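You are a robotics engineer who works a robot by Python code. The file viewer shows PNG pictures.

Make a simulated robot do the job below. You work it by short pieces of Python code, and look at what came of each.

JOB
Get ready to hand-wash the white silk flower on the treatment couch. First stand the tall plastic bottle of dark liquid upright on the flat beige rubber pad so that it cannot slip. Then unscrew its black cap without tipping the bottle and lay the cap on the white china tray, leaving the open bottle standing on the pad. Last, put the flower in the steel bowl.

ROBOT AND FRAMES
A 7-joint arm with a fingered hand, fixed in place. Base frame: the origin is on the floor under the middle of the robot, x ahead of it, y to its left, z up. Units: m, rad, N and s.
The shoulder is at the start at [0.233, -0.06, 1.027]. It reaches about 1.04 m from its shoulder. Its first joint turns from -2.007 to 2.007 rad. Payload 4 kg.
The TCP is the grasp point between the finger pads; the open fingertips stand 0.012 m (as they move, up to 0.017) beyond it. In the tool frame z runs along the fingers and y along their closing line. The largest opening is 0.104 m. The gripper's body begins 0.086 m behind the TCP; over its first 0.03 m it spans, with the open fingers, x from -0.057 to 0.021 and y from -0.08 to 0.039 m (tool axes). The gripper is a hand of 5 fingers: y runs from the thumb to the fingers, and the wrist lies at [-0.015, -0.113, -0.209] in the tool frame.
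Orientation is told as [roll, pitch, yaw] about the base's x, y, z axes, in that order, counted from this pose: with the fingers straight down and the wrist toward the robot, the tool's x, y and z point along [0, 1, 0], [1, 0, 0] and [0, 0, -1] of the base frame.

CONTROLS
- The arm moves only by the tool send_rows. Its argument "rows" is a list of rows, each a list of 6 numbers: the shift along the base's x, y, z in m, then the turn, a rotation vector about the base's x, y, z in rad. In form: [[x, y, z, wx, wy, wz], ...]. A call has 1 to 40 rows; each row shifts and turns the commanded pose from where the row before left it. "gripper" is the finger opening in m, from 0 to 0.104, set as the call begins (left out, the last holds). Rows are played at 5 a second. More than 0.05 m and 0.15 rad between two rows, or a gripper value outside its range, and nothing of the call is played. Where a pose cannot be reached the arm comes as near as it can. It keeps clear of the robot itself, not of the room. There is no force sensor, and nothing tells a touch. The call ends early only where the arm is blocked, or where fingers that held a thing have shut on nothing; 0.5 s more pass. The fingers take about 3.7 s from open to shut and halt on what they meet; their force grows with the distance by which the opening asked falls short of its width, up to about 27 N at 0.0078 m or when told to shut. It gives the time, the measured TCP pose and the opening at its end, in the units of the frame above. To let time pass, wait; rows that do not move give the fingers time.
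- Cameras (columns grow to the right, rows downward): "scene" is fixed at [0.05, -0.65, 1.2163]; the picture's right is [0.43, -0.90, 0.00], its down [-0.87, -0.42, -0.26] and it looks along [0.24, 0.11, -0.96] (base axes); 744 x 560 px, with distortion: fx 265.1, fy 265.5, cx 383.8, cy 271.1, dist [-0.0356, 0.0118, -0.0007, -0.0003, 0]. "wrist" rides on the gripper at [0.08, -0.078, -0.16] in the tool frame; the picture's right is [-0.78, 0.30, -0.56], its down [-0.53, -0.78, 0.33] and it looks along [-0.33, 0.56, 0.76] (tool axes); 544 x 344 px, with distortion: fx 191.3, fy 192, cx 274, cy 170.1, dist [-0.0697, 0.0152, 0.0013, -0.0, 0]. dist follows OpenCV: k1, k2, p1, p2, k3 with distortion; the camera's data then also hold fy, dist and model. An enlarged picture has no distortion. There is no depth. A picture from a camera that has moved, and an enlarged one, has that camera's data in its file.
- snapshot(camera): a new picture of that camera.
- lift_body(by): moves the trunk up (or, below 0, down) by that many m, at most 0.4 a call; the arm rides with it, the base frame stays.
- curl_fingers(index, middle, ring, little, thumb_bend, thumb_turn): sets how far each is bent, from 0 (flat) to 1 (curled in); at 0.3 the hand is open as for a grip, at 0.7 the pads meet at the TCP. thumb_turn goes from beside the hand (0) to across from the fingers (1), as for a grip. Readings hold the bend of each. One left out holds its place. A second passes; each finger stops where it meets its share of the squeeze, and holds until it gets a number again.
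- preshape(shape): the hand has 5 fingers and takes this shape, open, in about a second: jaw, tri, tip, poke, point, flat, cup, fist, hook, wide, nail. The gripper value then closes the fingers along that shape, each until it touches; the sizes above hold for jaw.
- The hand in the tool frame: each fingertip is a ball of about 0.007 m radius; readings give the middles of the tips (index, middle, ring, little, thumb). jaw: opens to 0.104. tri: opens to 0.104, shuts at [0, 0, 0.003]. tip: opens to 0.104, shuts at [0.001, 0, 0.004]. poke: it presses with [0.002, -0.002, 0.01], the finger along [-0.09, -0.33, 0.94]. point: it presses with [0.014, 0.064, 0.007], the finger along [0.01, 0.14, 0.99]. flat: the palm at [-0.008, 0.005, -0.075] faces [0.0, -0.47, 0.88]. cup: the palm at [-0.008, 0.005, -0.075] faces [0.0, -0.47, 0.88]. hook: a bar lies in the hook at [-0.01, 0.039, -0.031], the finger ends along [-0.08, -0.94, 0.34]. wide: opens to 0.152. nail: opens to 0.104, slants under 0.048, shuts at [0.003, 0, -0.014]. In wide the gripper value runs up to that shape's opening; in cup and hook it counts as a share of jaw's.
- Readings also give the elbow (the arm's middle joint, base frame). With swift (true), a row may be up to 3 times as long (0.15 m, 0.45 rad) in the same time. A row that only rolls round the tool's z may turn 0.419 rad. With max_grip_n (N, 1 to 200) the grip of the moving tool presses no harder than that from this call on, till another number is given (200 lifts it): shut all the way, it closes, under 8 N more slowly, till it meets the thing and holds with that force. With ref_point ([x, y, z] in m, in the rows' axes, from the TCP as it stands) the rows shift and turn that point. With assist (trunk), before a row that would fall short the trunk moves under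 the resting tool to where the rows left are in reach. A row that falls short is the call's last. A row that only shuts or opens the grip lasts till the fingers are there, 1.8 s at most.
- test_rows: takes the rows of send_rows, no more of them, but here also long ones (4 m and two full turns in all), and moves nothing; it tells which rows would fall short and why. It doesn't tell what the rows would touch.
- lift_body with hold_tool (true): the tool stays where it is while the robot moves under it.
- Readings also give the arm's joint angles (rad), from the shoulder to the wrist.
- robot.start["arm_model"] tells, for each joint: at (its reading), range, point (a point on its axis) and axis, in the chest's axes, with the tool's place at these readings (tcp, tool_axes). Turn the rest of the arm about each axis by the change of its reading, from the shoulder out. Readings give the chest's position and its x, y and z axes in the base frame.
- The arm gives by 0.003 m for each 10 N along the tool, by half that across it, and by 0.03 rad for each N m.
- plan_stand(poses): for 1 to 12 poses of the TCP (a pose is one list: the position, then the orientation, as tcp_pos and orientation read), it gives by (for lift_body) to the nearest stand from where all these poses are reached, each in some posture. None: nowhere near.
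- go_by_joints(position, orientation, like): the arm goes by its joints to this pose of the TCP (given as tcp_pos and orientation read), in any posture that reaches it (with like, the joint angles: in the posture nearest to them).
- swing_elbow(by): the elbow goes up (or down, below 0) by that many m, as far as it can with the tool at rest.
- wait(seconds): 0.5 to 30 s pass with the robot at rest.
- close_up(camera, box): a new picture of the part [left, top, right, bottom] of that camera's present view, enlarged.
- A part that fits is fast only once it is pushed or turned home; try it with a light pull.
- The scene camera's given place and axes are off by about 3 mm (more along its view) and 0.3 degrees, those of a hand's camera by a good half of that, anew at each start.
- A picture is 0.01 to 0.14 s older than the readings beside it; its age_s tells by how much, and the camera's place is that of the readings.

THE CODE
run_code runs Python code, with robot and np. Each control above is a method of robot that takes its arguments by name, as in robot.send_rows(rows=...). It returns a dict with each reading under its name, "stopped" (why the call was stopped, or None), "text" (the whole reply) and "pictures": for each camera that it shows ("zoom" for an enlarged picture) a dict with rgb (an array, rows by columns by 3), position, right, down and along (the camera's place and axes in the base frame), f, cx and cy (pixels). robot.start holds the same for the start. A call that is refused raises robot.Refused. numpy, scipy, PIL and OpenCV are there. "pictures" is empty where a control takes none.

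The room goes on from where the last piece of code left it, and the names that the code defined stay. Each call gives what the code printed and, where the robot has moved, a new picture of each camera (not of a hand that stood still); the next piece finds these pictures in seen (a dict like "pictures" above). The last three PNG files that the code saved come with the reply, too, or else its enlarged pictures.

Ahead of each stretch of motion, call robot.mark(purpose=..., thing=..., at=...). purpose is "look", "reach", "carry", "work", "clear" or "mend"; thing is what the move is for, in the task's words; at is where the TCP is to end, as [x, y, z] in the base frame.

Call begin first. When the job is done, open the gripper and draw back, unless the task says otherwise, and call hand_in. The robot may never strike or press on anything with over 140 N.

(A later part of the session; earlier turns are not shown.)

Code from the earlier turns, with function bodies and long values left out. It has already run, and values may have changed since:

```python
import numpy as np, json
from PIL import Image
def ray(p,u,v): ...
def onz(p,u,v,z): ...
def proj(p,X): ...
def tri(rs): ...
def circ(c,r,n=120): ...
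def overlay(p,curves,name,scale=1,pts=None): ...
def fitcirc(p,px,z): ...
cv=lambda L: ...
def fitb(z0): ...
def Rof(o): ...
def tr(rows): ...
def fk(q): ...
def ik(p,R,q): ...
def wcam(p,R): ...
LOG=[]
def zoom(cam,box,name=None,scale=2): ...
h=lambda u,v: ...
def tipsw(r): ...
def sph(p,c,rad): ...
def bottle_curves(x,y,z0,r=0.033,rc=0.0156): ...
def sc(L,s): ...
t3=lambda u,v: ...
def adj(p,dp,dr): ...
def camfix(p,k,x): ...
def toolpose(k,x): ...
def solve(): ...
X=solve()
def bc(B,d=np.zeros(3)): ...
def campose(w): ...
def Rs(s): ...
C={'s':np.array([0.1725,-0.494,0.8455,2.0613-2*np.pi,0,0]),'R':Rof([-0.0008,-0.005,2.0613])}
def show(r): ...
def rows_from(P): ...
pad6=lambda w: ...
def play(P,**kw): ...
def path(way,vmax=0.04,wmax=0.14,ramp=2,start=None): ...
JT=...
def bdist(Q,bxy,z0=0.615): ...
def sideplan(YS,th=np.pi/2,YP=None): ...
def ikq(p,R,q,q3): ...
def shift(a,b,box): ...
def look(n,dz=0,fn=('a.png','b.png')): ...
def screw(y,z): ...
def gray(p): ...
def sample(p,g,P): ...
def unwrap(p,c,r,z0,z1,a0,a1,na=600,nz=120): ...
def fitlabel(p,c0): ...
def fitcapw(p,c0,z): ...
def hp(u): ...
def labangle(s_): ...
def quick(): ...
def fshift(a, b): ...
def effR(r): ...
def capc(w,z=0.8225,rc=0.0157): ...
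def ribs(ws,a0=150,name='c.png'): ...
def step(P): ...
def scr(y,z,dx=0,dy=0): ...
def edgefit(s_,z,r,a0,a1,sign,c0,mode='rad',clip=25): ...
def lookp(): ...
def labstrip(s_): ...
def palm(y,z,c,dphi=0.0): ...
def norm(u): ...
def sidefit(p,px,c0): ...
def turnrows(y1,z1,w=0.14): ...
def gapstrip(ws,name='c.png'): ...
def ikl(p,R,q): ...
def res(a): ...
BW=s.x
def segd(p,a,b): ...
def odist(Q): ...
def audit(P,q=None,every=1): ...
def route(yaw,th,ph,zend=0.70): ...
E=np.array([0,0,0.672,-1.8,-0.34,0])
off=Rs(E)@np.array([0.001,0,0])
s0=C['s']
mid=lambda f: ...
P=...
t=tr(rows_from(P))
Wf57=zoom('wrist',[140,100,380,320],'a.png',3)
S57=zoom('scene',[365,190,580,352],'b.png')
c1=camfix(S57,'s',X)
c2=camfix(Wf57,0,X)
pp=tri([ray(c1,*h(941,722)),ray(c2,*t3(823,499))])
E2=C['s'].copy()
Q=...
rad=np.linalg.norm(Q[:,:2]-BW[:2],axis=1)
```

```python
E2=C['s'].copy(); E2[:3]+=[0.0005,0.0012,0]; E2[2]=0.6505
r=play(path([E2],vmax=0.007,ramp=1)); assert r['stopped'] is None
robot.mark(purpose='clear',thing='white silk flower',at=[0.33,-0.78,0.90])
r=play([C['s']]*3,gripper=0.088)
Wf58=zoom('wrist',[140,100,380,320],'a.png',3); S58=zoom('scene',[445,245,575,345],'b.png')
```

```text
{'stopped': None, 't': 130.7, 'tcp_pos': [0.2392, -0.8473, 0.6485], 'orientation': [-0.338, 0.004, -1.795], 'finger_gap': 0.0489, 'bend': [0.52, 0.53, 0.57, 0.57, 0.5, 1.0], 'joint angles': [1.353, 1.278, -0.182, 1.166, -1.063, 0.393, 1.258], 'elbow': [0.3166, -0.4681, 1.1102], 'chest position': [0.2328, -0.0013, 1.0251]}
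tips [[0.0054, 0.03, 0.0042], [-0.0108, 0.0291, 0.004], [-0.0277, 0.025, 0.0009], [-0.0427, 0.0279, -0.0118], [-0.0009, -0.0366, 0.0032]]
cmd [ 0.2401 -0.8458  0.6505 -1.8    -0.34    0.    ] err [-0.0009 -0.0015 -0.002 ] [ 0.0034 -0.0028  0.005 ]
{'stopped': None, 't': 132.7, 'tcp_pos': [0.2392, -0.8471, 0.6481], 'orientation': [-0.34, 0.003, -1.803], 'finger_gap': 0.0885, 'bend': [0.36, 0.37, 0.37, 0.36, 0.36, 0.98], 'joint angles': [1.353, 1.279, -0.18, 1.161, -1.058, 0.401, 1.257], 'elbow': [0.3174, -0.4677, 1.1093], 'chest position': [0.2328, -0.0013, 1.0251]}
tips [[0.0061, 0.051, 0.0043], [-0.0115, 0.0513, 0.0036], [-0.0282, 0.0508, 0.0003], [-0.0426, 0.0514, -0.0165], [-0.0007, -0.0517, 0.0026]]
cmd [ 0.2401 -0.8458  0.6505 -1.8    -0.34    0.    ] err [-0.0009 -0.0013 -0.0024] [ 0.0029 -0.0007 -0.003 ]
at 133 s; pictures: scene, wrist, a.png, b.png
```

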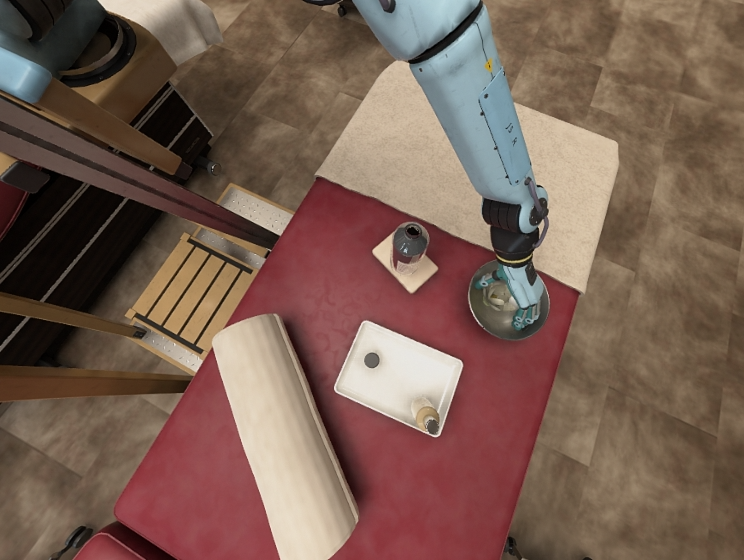

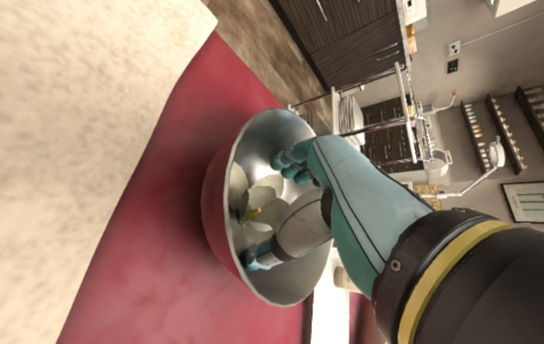

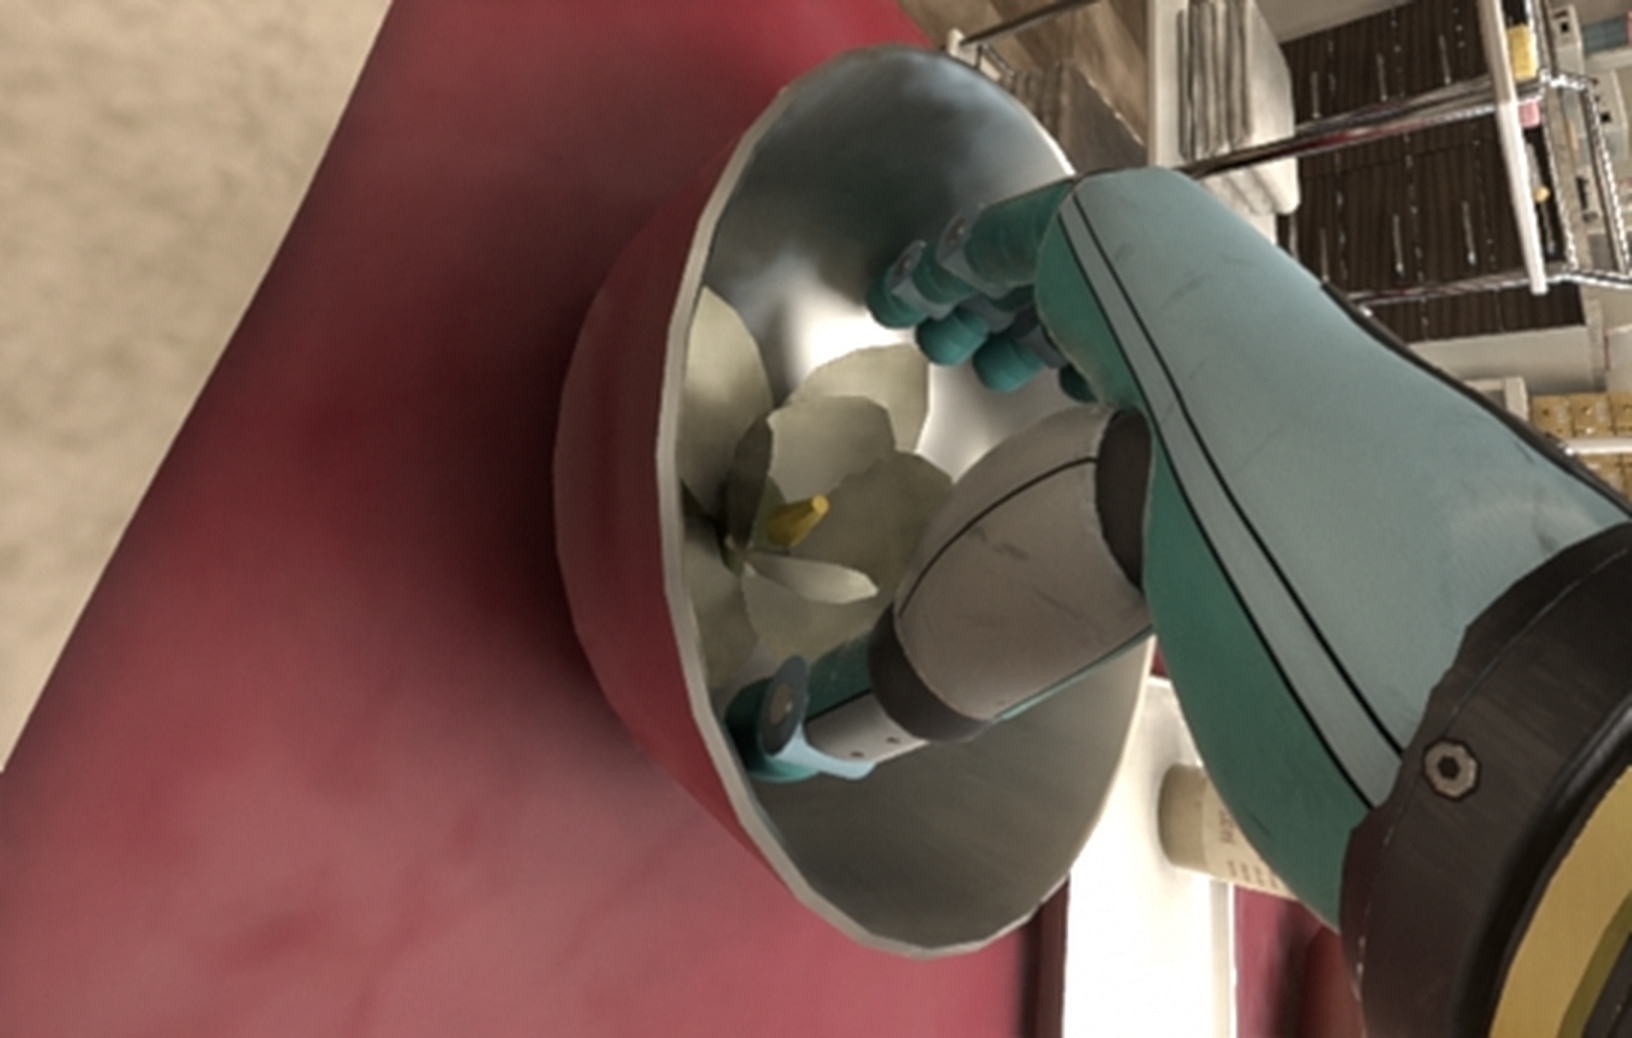

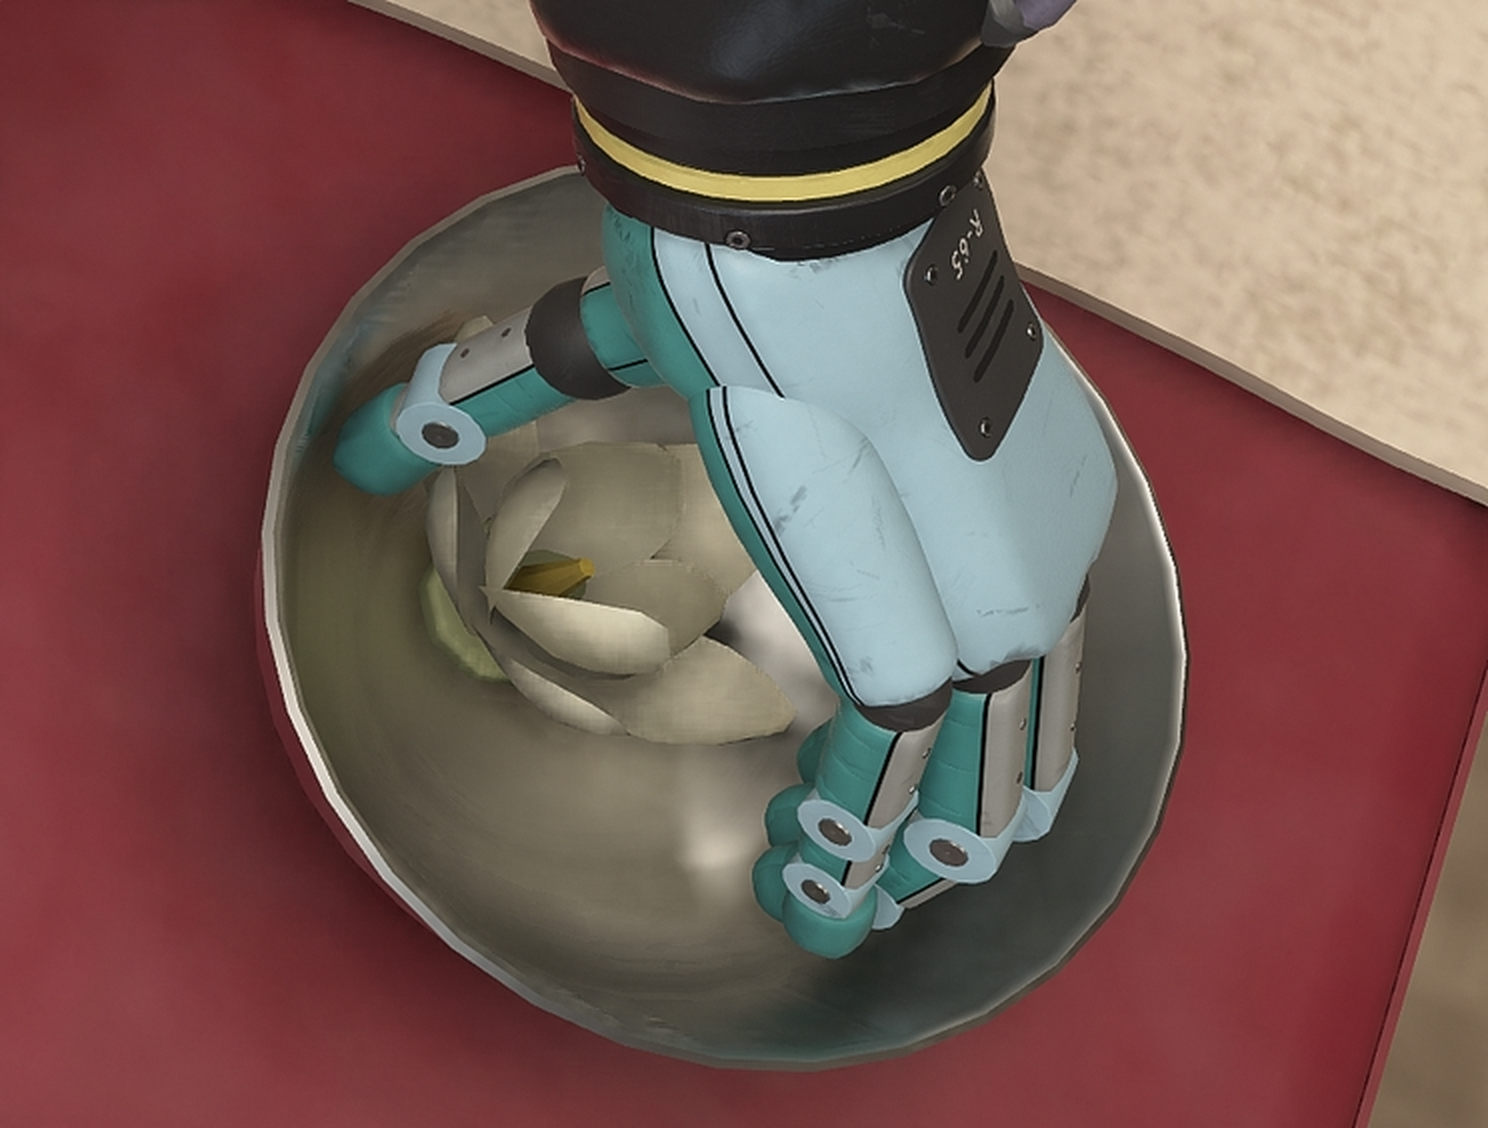

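```python
s0=C['s'].copy(); o=list(s0[3:])
P=path([[s0[0]+0.006,s0[1]+0.001,0.68]+o,[s0[0]+0.022,s0[1]+0.004,0.745]+o,[0.34,-0.80,0.87]+o],vmax=0.03,ramp=4)
audit(P); t=tr(rows_from(P)); print(t); assert t.startswith('every')
robot.mark(purpose='clear',thing='white silk flower',at=[0.34,-0.80,0.87])
r=play(P)
S59=zoom('scene',[325,205,565,445],'a.png'); S60=zoom('scene',[445,245,575,345],'b.png'); s_=zoom('scene',[345,195,479,300],'c.png'); print(labangle(s_))
```

```text
[ 0.241 -0.846  0.657 -1.8   -0.34   0.   ] [ 1.35  1.27 -0.17  1.16 -1.05  0.41  1.25] dq 0.01 e 0.0000 | scam 0.267 arm-bottle 0.077 hand-bottle 0.112 cam-bottle 0.180 hand-oil 0.236
[ 0.244 -0.845  0.67  -1.8   -0.34   0.   ] [ 1.35  1.25 -0.17  1.18 -1.05  0.42  1.24] dq 0.03 e 0.0000 | scam 0.263 arm-bottle 0.085 hand-bottle 0.115 cam-bottle 0.183 hand-oil 0.240
[ 0.248 -0.844  0.689 -1.8   -0.34   0.   ] [ 1.35  1.21 -0.15  1.2  -1.04  0.44  1.22] dq 0.04 e 0.0000 | scam 0.258 arm-bottle 0.097 hand-bottle 0.120 cam-bottle 0.189 hand-oil 0.245
[ 0.254 -0.843  0.715 -1.8   -0.34   0.   ] [ 1.35  1.16 -0.13  1.22 -1.03  0.46  1.19] dq 0.05 e 0.0000 | scam 0.251 arm-bottle 0.108 hand-bottle 0.130 cam-bottle 0.199 hand-oil 0.253
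[ 0.262 -0.842  0.744 -1.8   -0.34   0.   ] [ 1.35  1.11 -0.11  1.24 -1.01  0.5   1.15] dq 0.05 e 0.0000 | scam 0.246 arm-bottle 0.120 hand-bottle 0.136 cam-bottle 0.214 hand-oil 0.264
[ 0.273 -0.838  0.772 -1.8   -0.34   0.   ] [ 1.35  1.06 -0.09  1.26 -1.    0.53  1.13] dq 0.05 e 0.0000 | scam 0.246 arm-bottle 0.135 hand-bottle 0.136 cam-bottle 0.227 hand-oil 0.277
[ 0.286 -0.832  0.798 -1.8   -0.34   0.   ] [ 1.33  1.01 -0.07  1.29 -0.98  0.56  1.11] dq 0.05 e 0.0000 | scam 0.250 arm-bottle 0.151 hand-bottle 0.137 cam-bottle 0.243 hand-oil 0.293
[ 0.301 -0.824  0.822 -1.8   -0.34   0.   ] [ 1.32  0.96 -0.06  1.32 -0.97  0.59  1.1 ] dq 0.05 e 0.0000 | scam 0.258 arm-bottle 0.168 hand-bottle 0.142 cam-bottle 0.260 hand-oil 0.311
[ 0.316 -0.815  0.842 -1.8   -0.34   0.   ] [ 1.3   0.92 -0.05  1.34 -0.96  0.62  1.1 ] dq 0.04 e 0.0000 | scam 0.267 arm-bottle 0.184 hand-bottle 0.151 cam-bottle 0.276 hand-oil 0.329
[ 0.327 -0.808  0.857 -1.8   -0.34   0.   ] [ 1.28  0.89 -0.04  1.36 -0.95  0.65  1.1 ] dq 0.03 e 0.0000 | scam 0.276 arm-bottle 0.197 hand-bottle 0.157 cam-bottle 0.289 hand-oil 0.343
[ 0.336 -0.803  0.866 -1.8   -0.34   0.   ] [ 1.27  0.87 -0.04  1.37 -0.95  0.66  1.1 ] dq 0.02 e 0.0000 | scam 0.282 arm-bottle 0.206 hand-bottle 0.161 cam-bottle 0.298 hand-oil 0.352
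[ 0.34 -0.8   0.87 -1.8  -0.34  0.  ] [ 1.26  0.86 -0.04  1.37 -0.95  0.67  1.1 ] dq 0.01 e 0.0000 | scam 0.285 arm-bottle 0.210 hand-bottle 0.163 cam-bottle 0.303 hand-oil 0.357
every row is in reach
fingertips at the last pose, as now bent (base frame): [[0.332, -0.85, 0.863], [0.316, -0.847, 0.869], [0.302, -0.844, 0.878], [0.293, -0.842, 0.898], [0.35, -0.749, 0.866]]
{'stopped': None, 't': 135.6, 'tcp_pos': [0.3381, -0.7991, 0.8672], 'orientation': [-0.34, 0.002, -1.801], 'finger_gap': 0.0885, 'bend': [0.36, 0.37, 0.37, 0.36, 0.36, 0.98], 'joint angles': [1.265, 0.857, -0.042, 1.381, -0.948, 0.663, 1.101], 'elbow': [0.3342, -0.3899, 1.2723], 'chest position': [0.2328, -0.0011, 1.0254]}
tips [[0.0061, 0.051, 0.0043], [-0.0115, 0.0513, 0.0036], [-0.0282, 0.0508, 0.0003], [-0.0426, 0.0514, -0.0165], [-0.0007, -0.0517, 0.0026]]
cmd [ 0.34 -0.8   0.87 -1.8  -0.34  0.  ] err [-0.0019  0.0009 -0.0028] [ 0.0019 -0.0005 -0.001 ]
(array([ 0.231 , -0.6196]), 8.0, 0.9263975620269775)
at 136 s; pictures: scene, wrist, a.png, b.png, c.png
```

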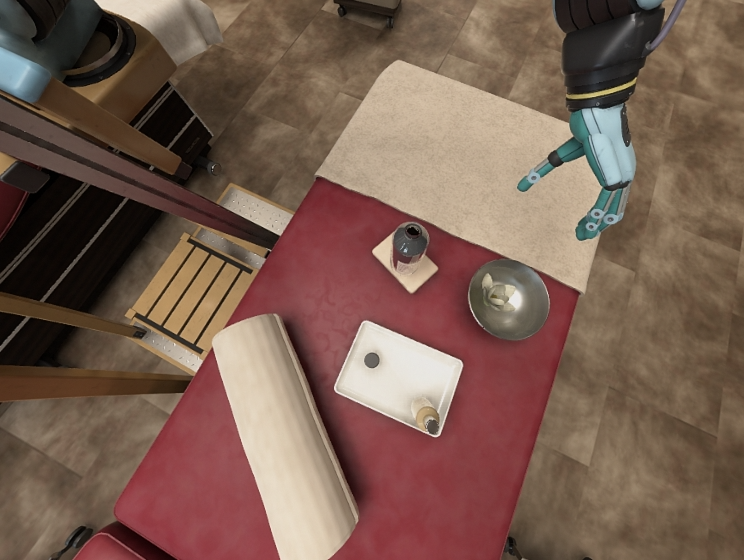

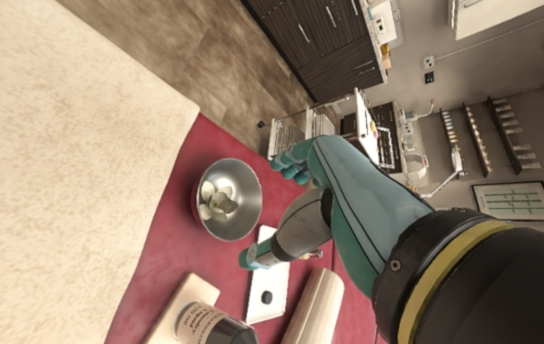

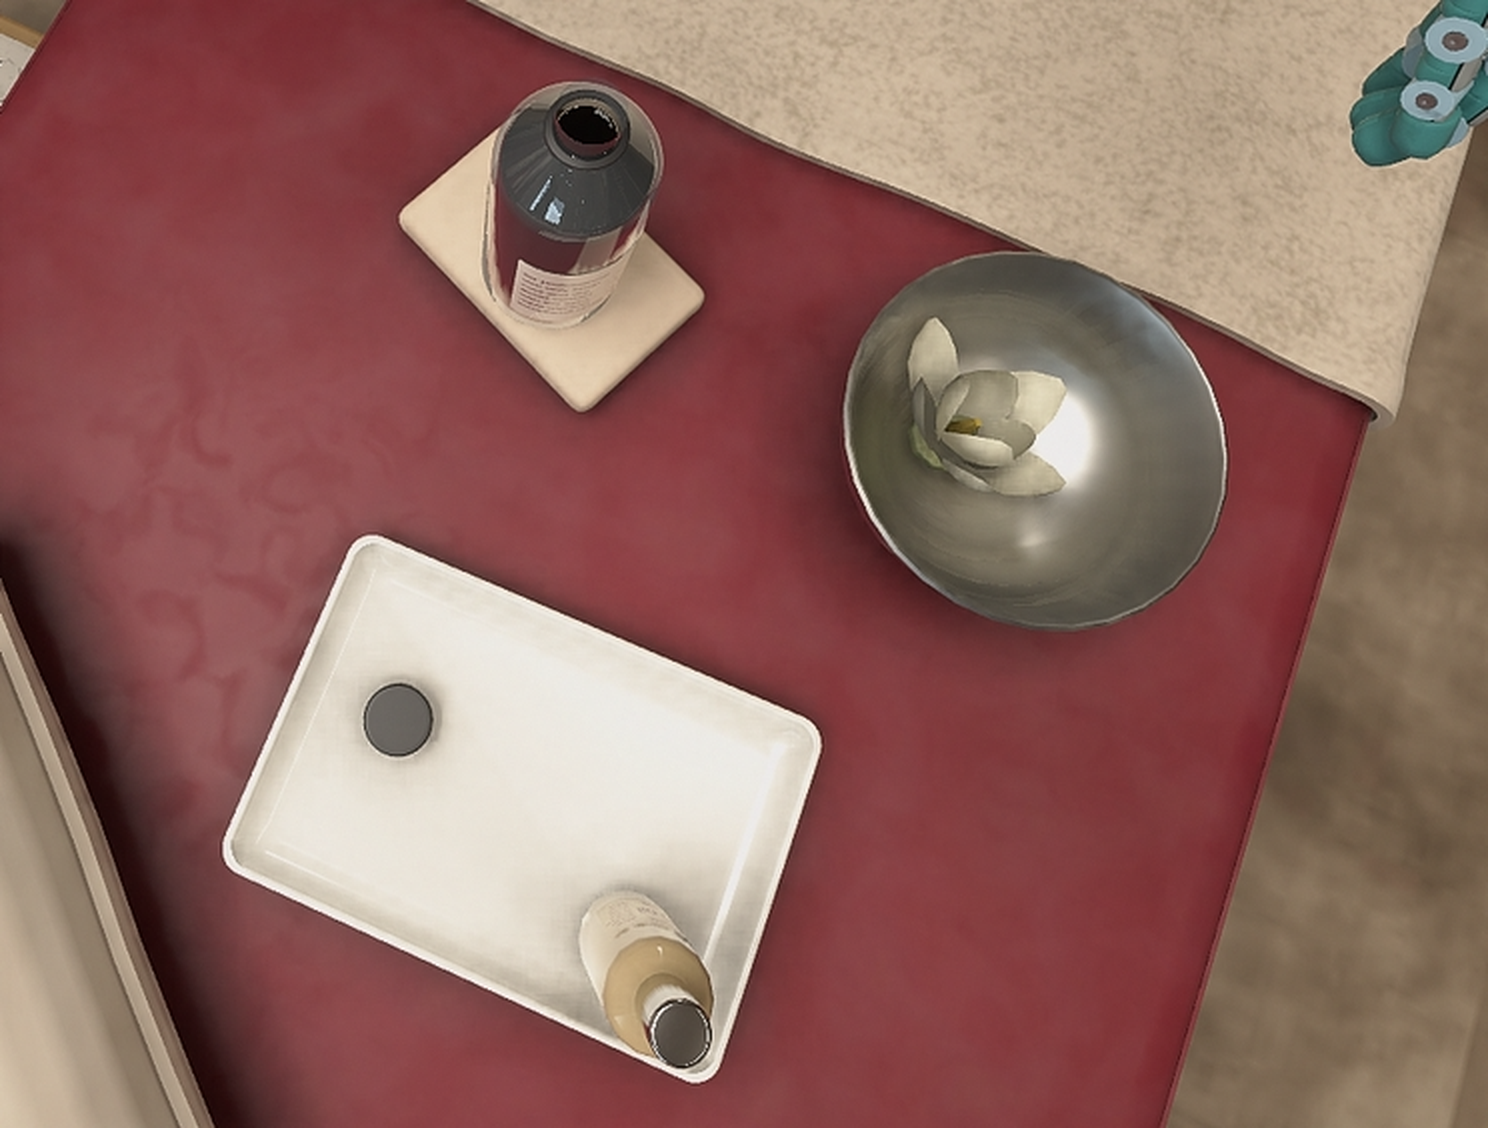

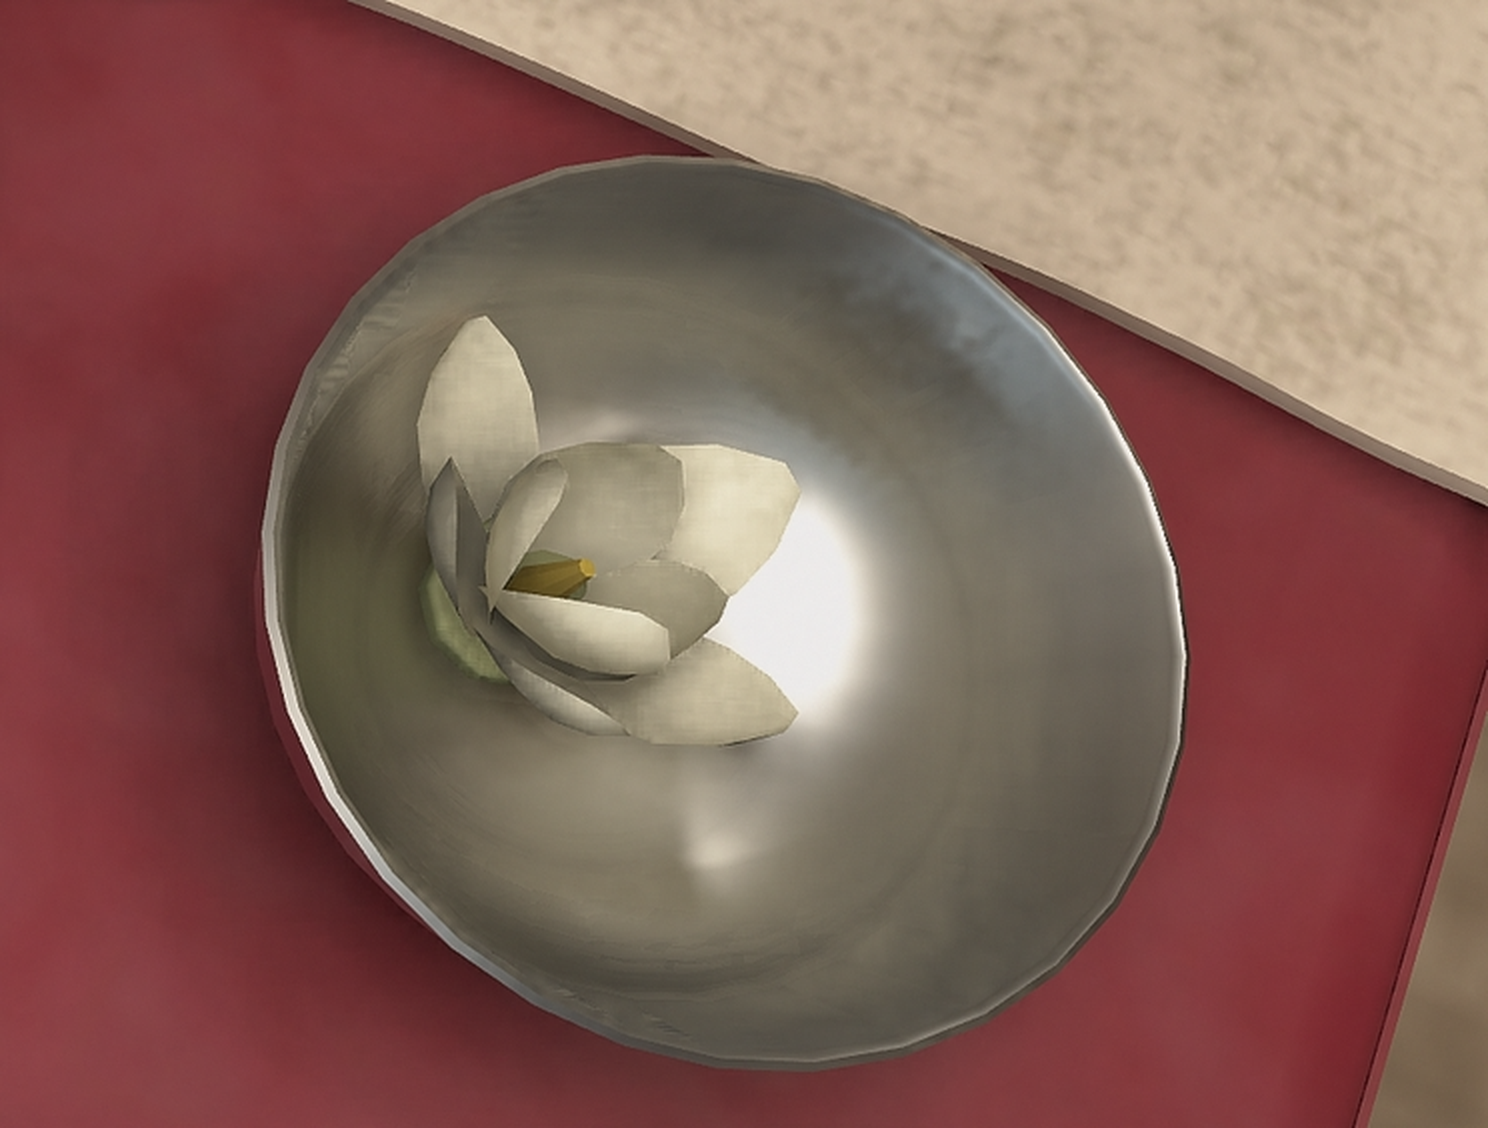

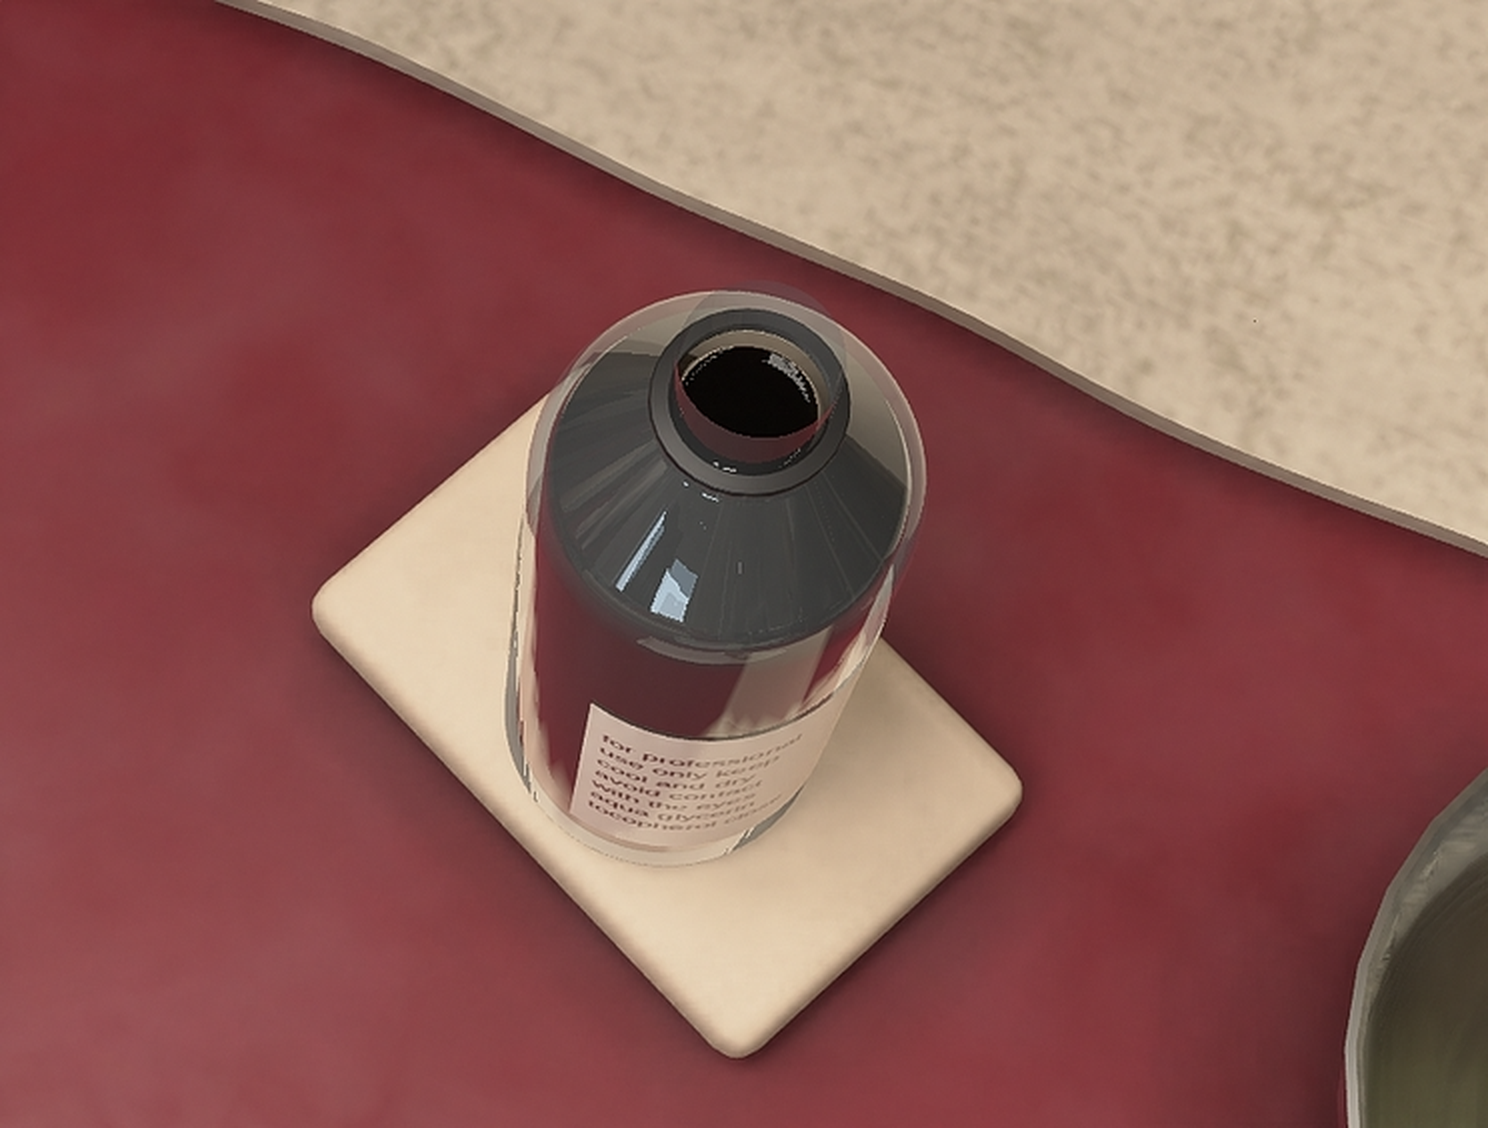

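```python
a=robot.start['pictures']['scene']; b=robot.snapshot(camera='scene')['pictures']['scene']
for n,box in {'oil bottle':(408,402,446,440),'tray corner':(328,375,356,402),'pad corner':(400,280,432,298),'bowl edge':(480,318,545,345),'towel roll':(205,305,300,380)}.items(): print(n,shift(a,b,box))
Image.fromarray(np.concatenate([a['rgb'],b['rgb']],1)).save('a.png')
```

```text
oil bottle (0.0, 0.0, 0.9835672378540039)
tray corner (0.0, 0.0, 0.9996177554130554)
pad corner (0.25, 0.0, 0.9976803064346313)
bowl edge (-411.0, -225.0, 0.8463245034217834)
towel roll (0.0, 0.0, 0.9995182156562805)
at 136 s; pictures: a.png
```

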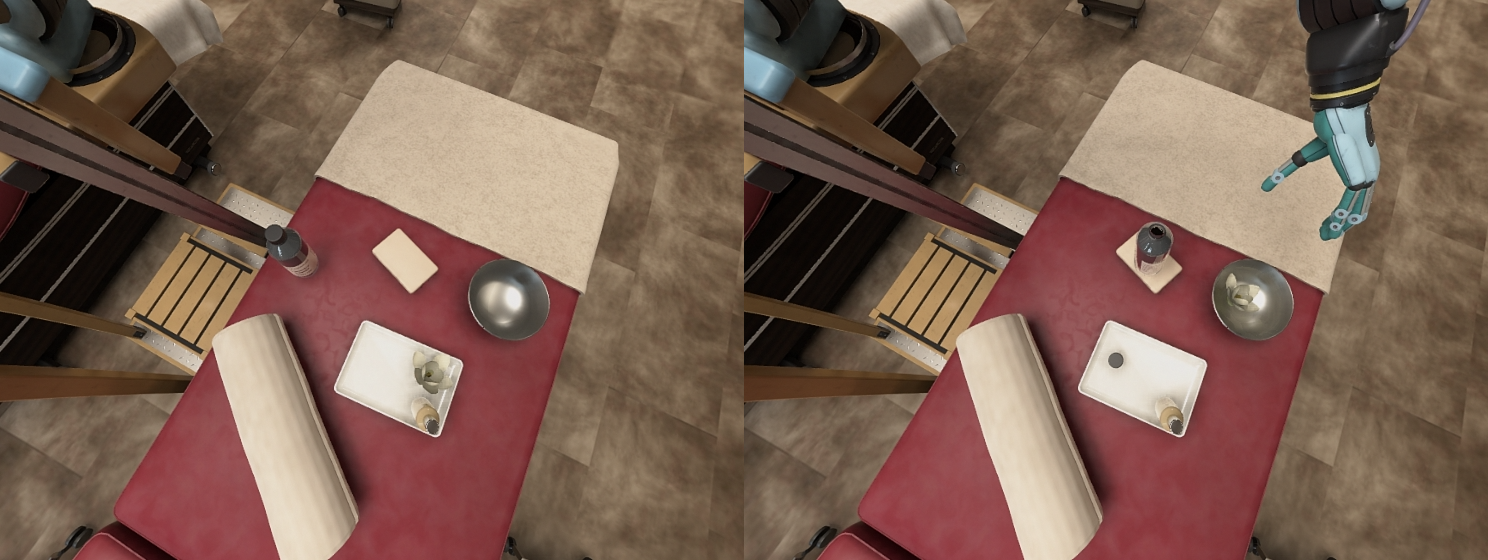

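Request:
hand_in()

```text
Handed in.
```

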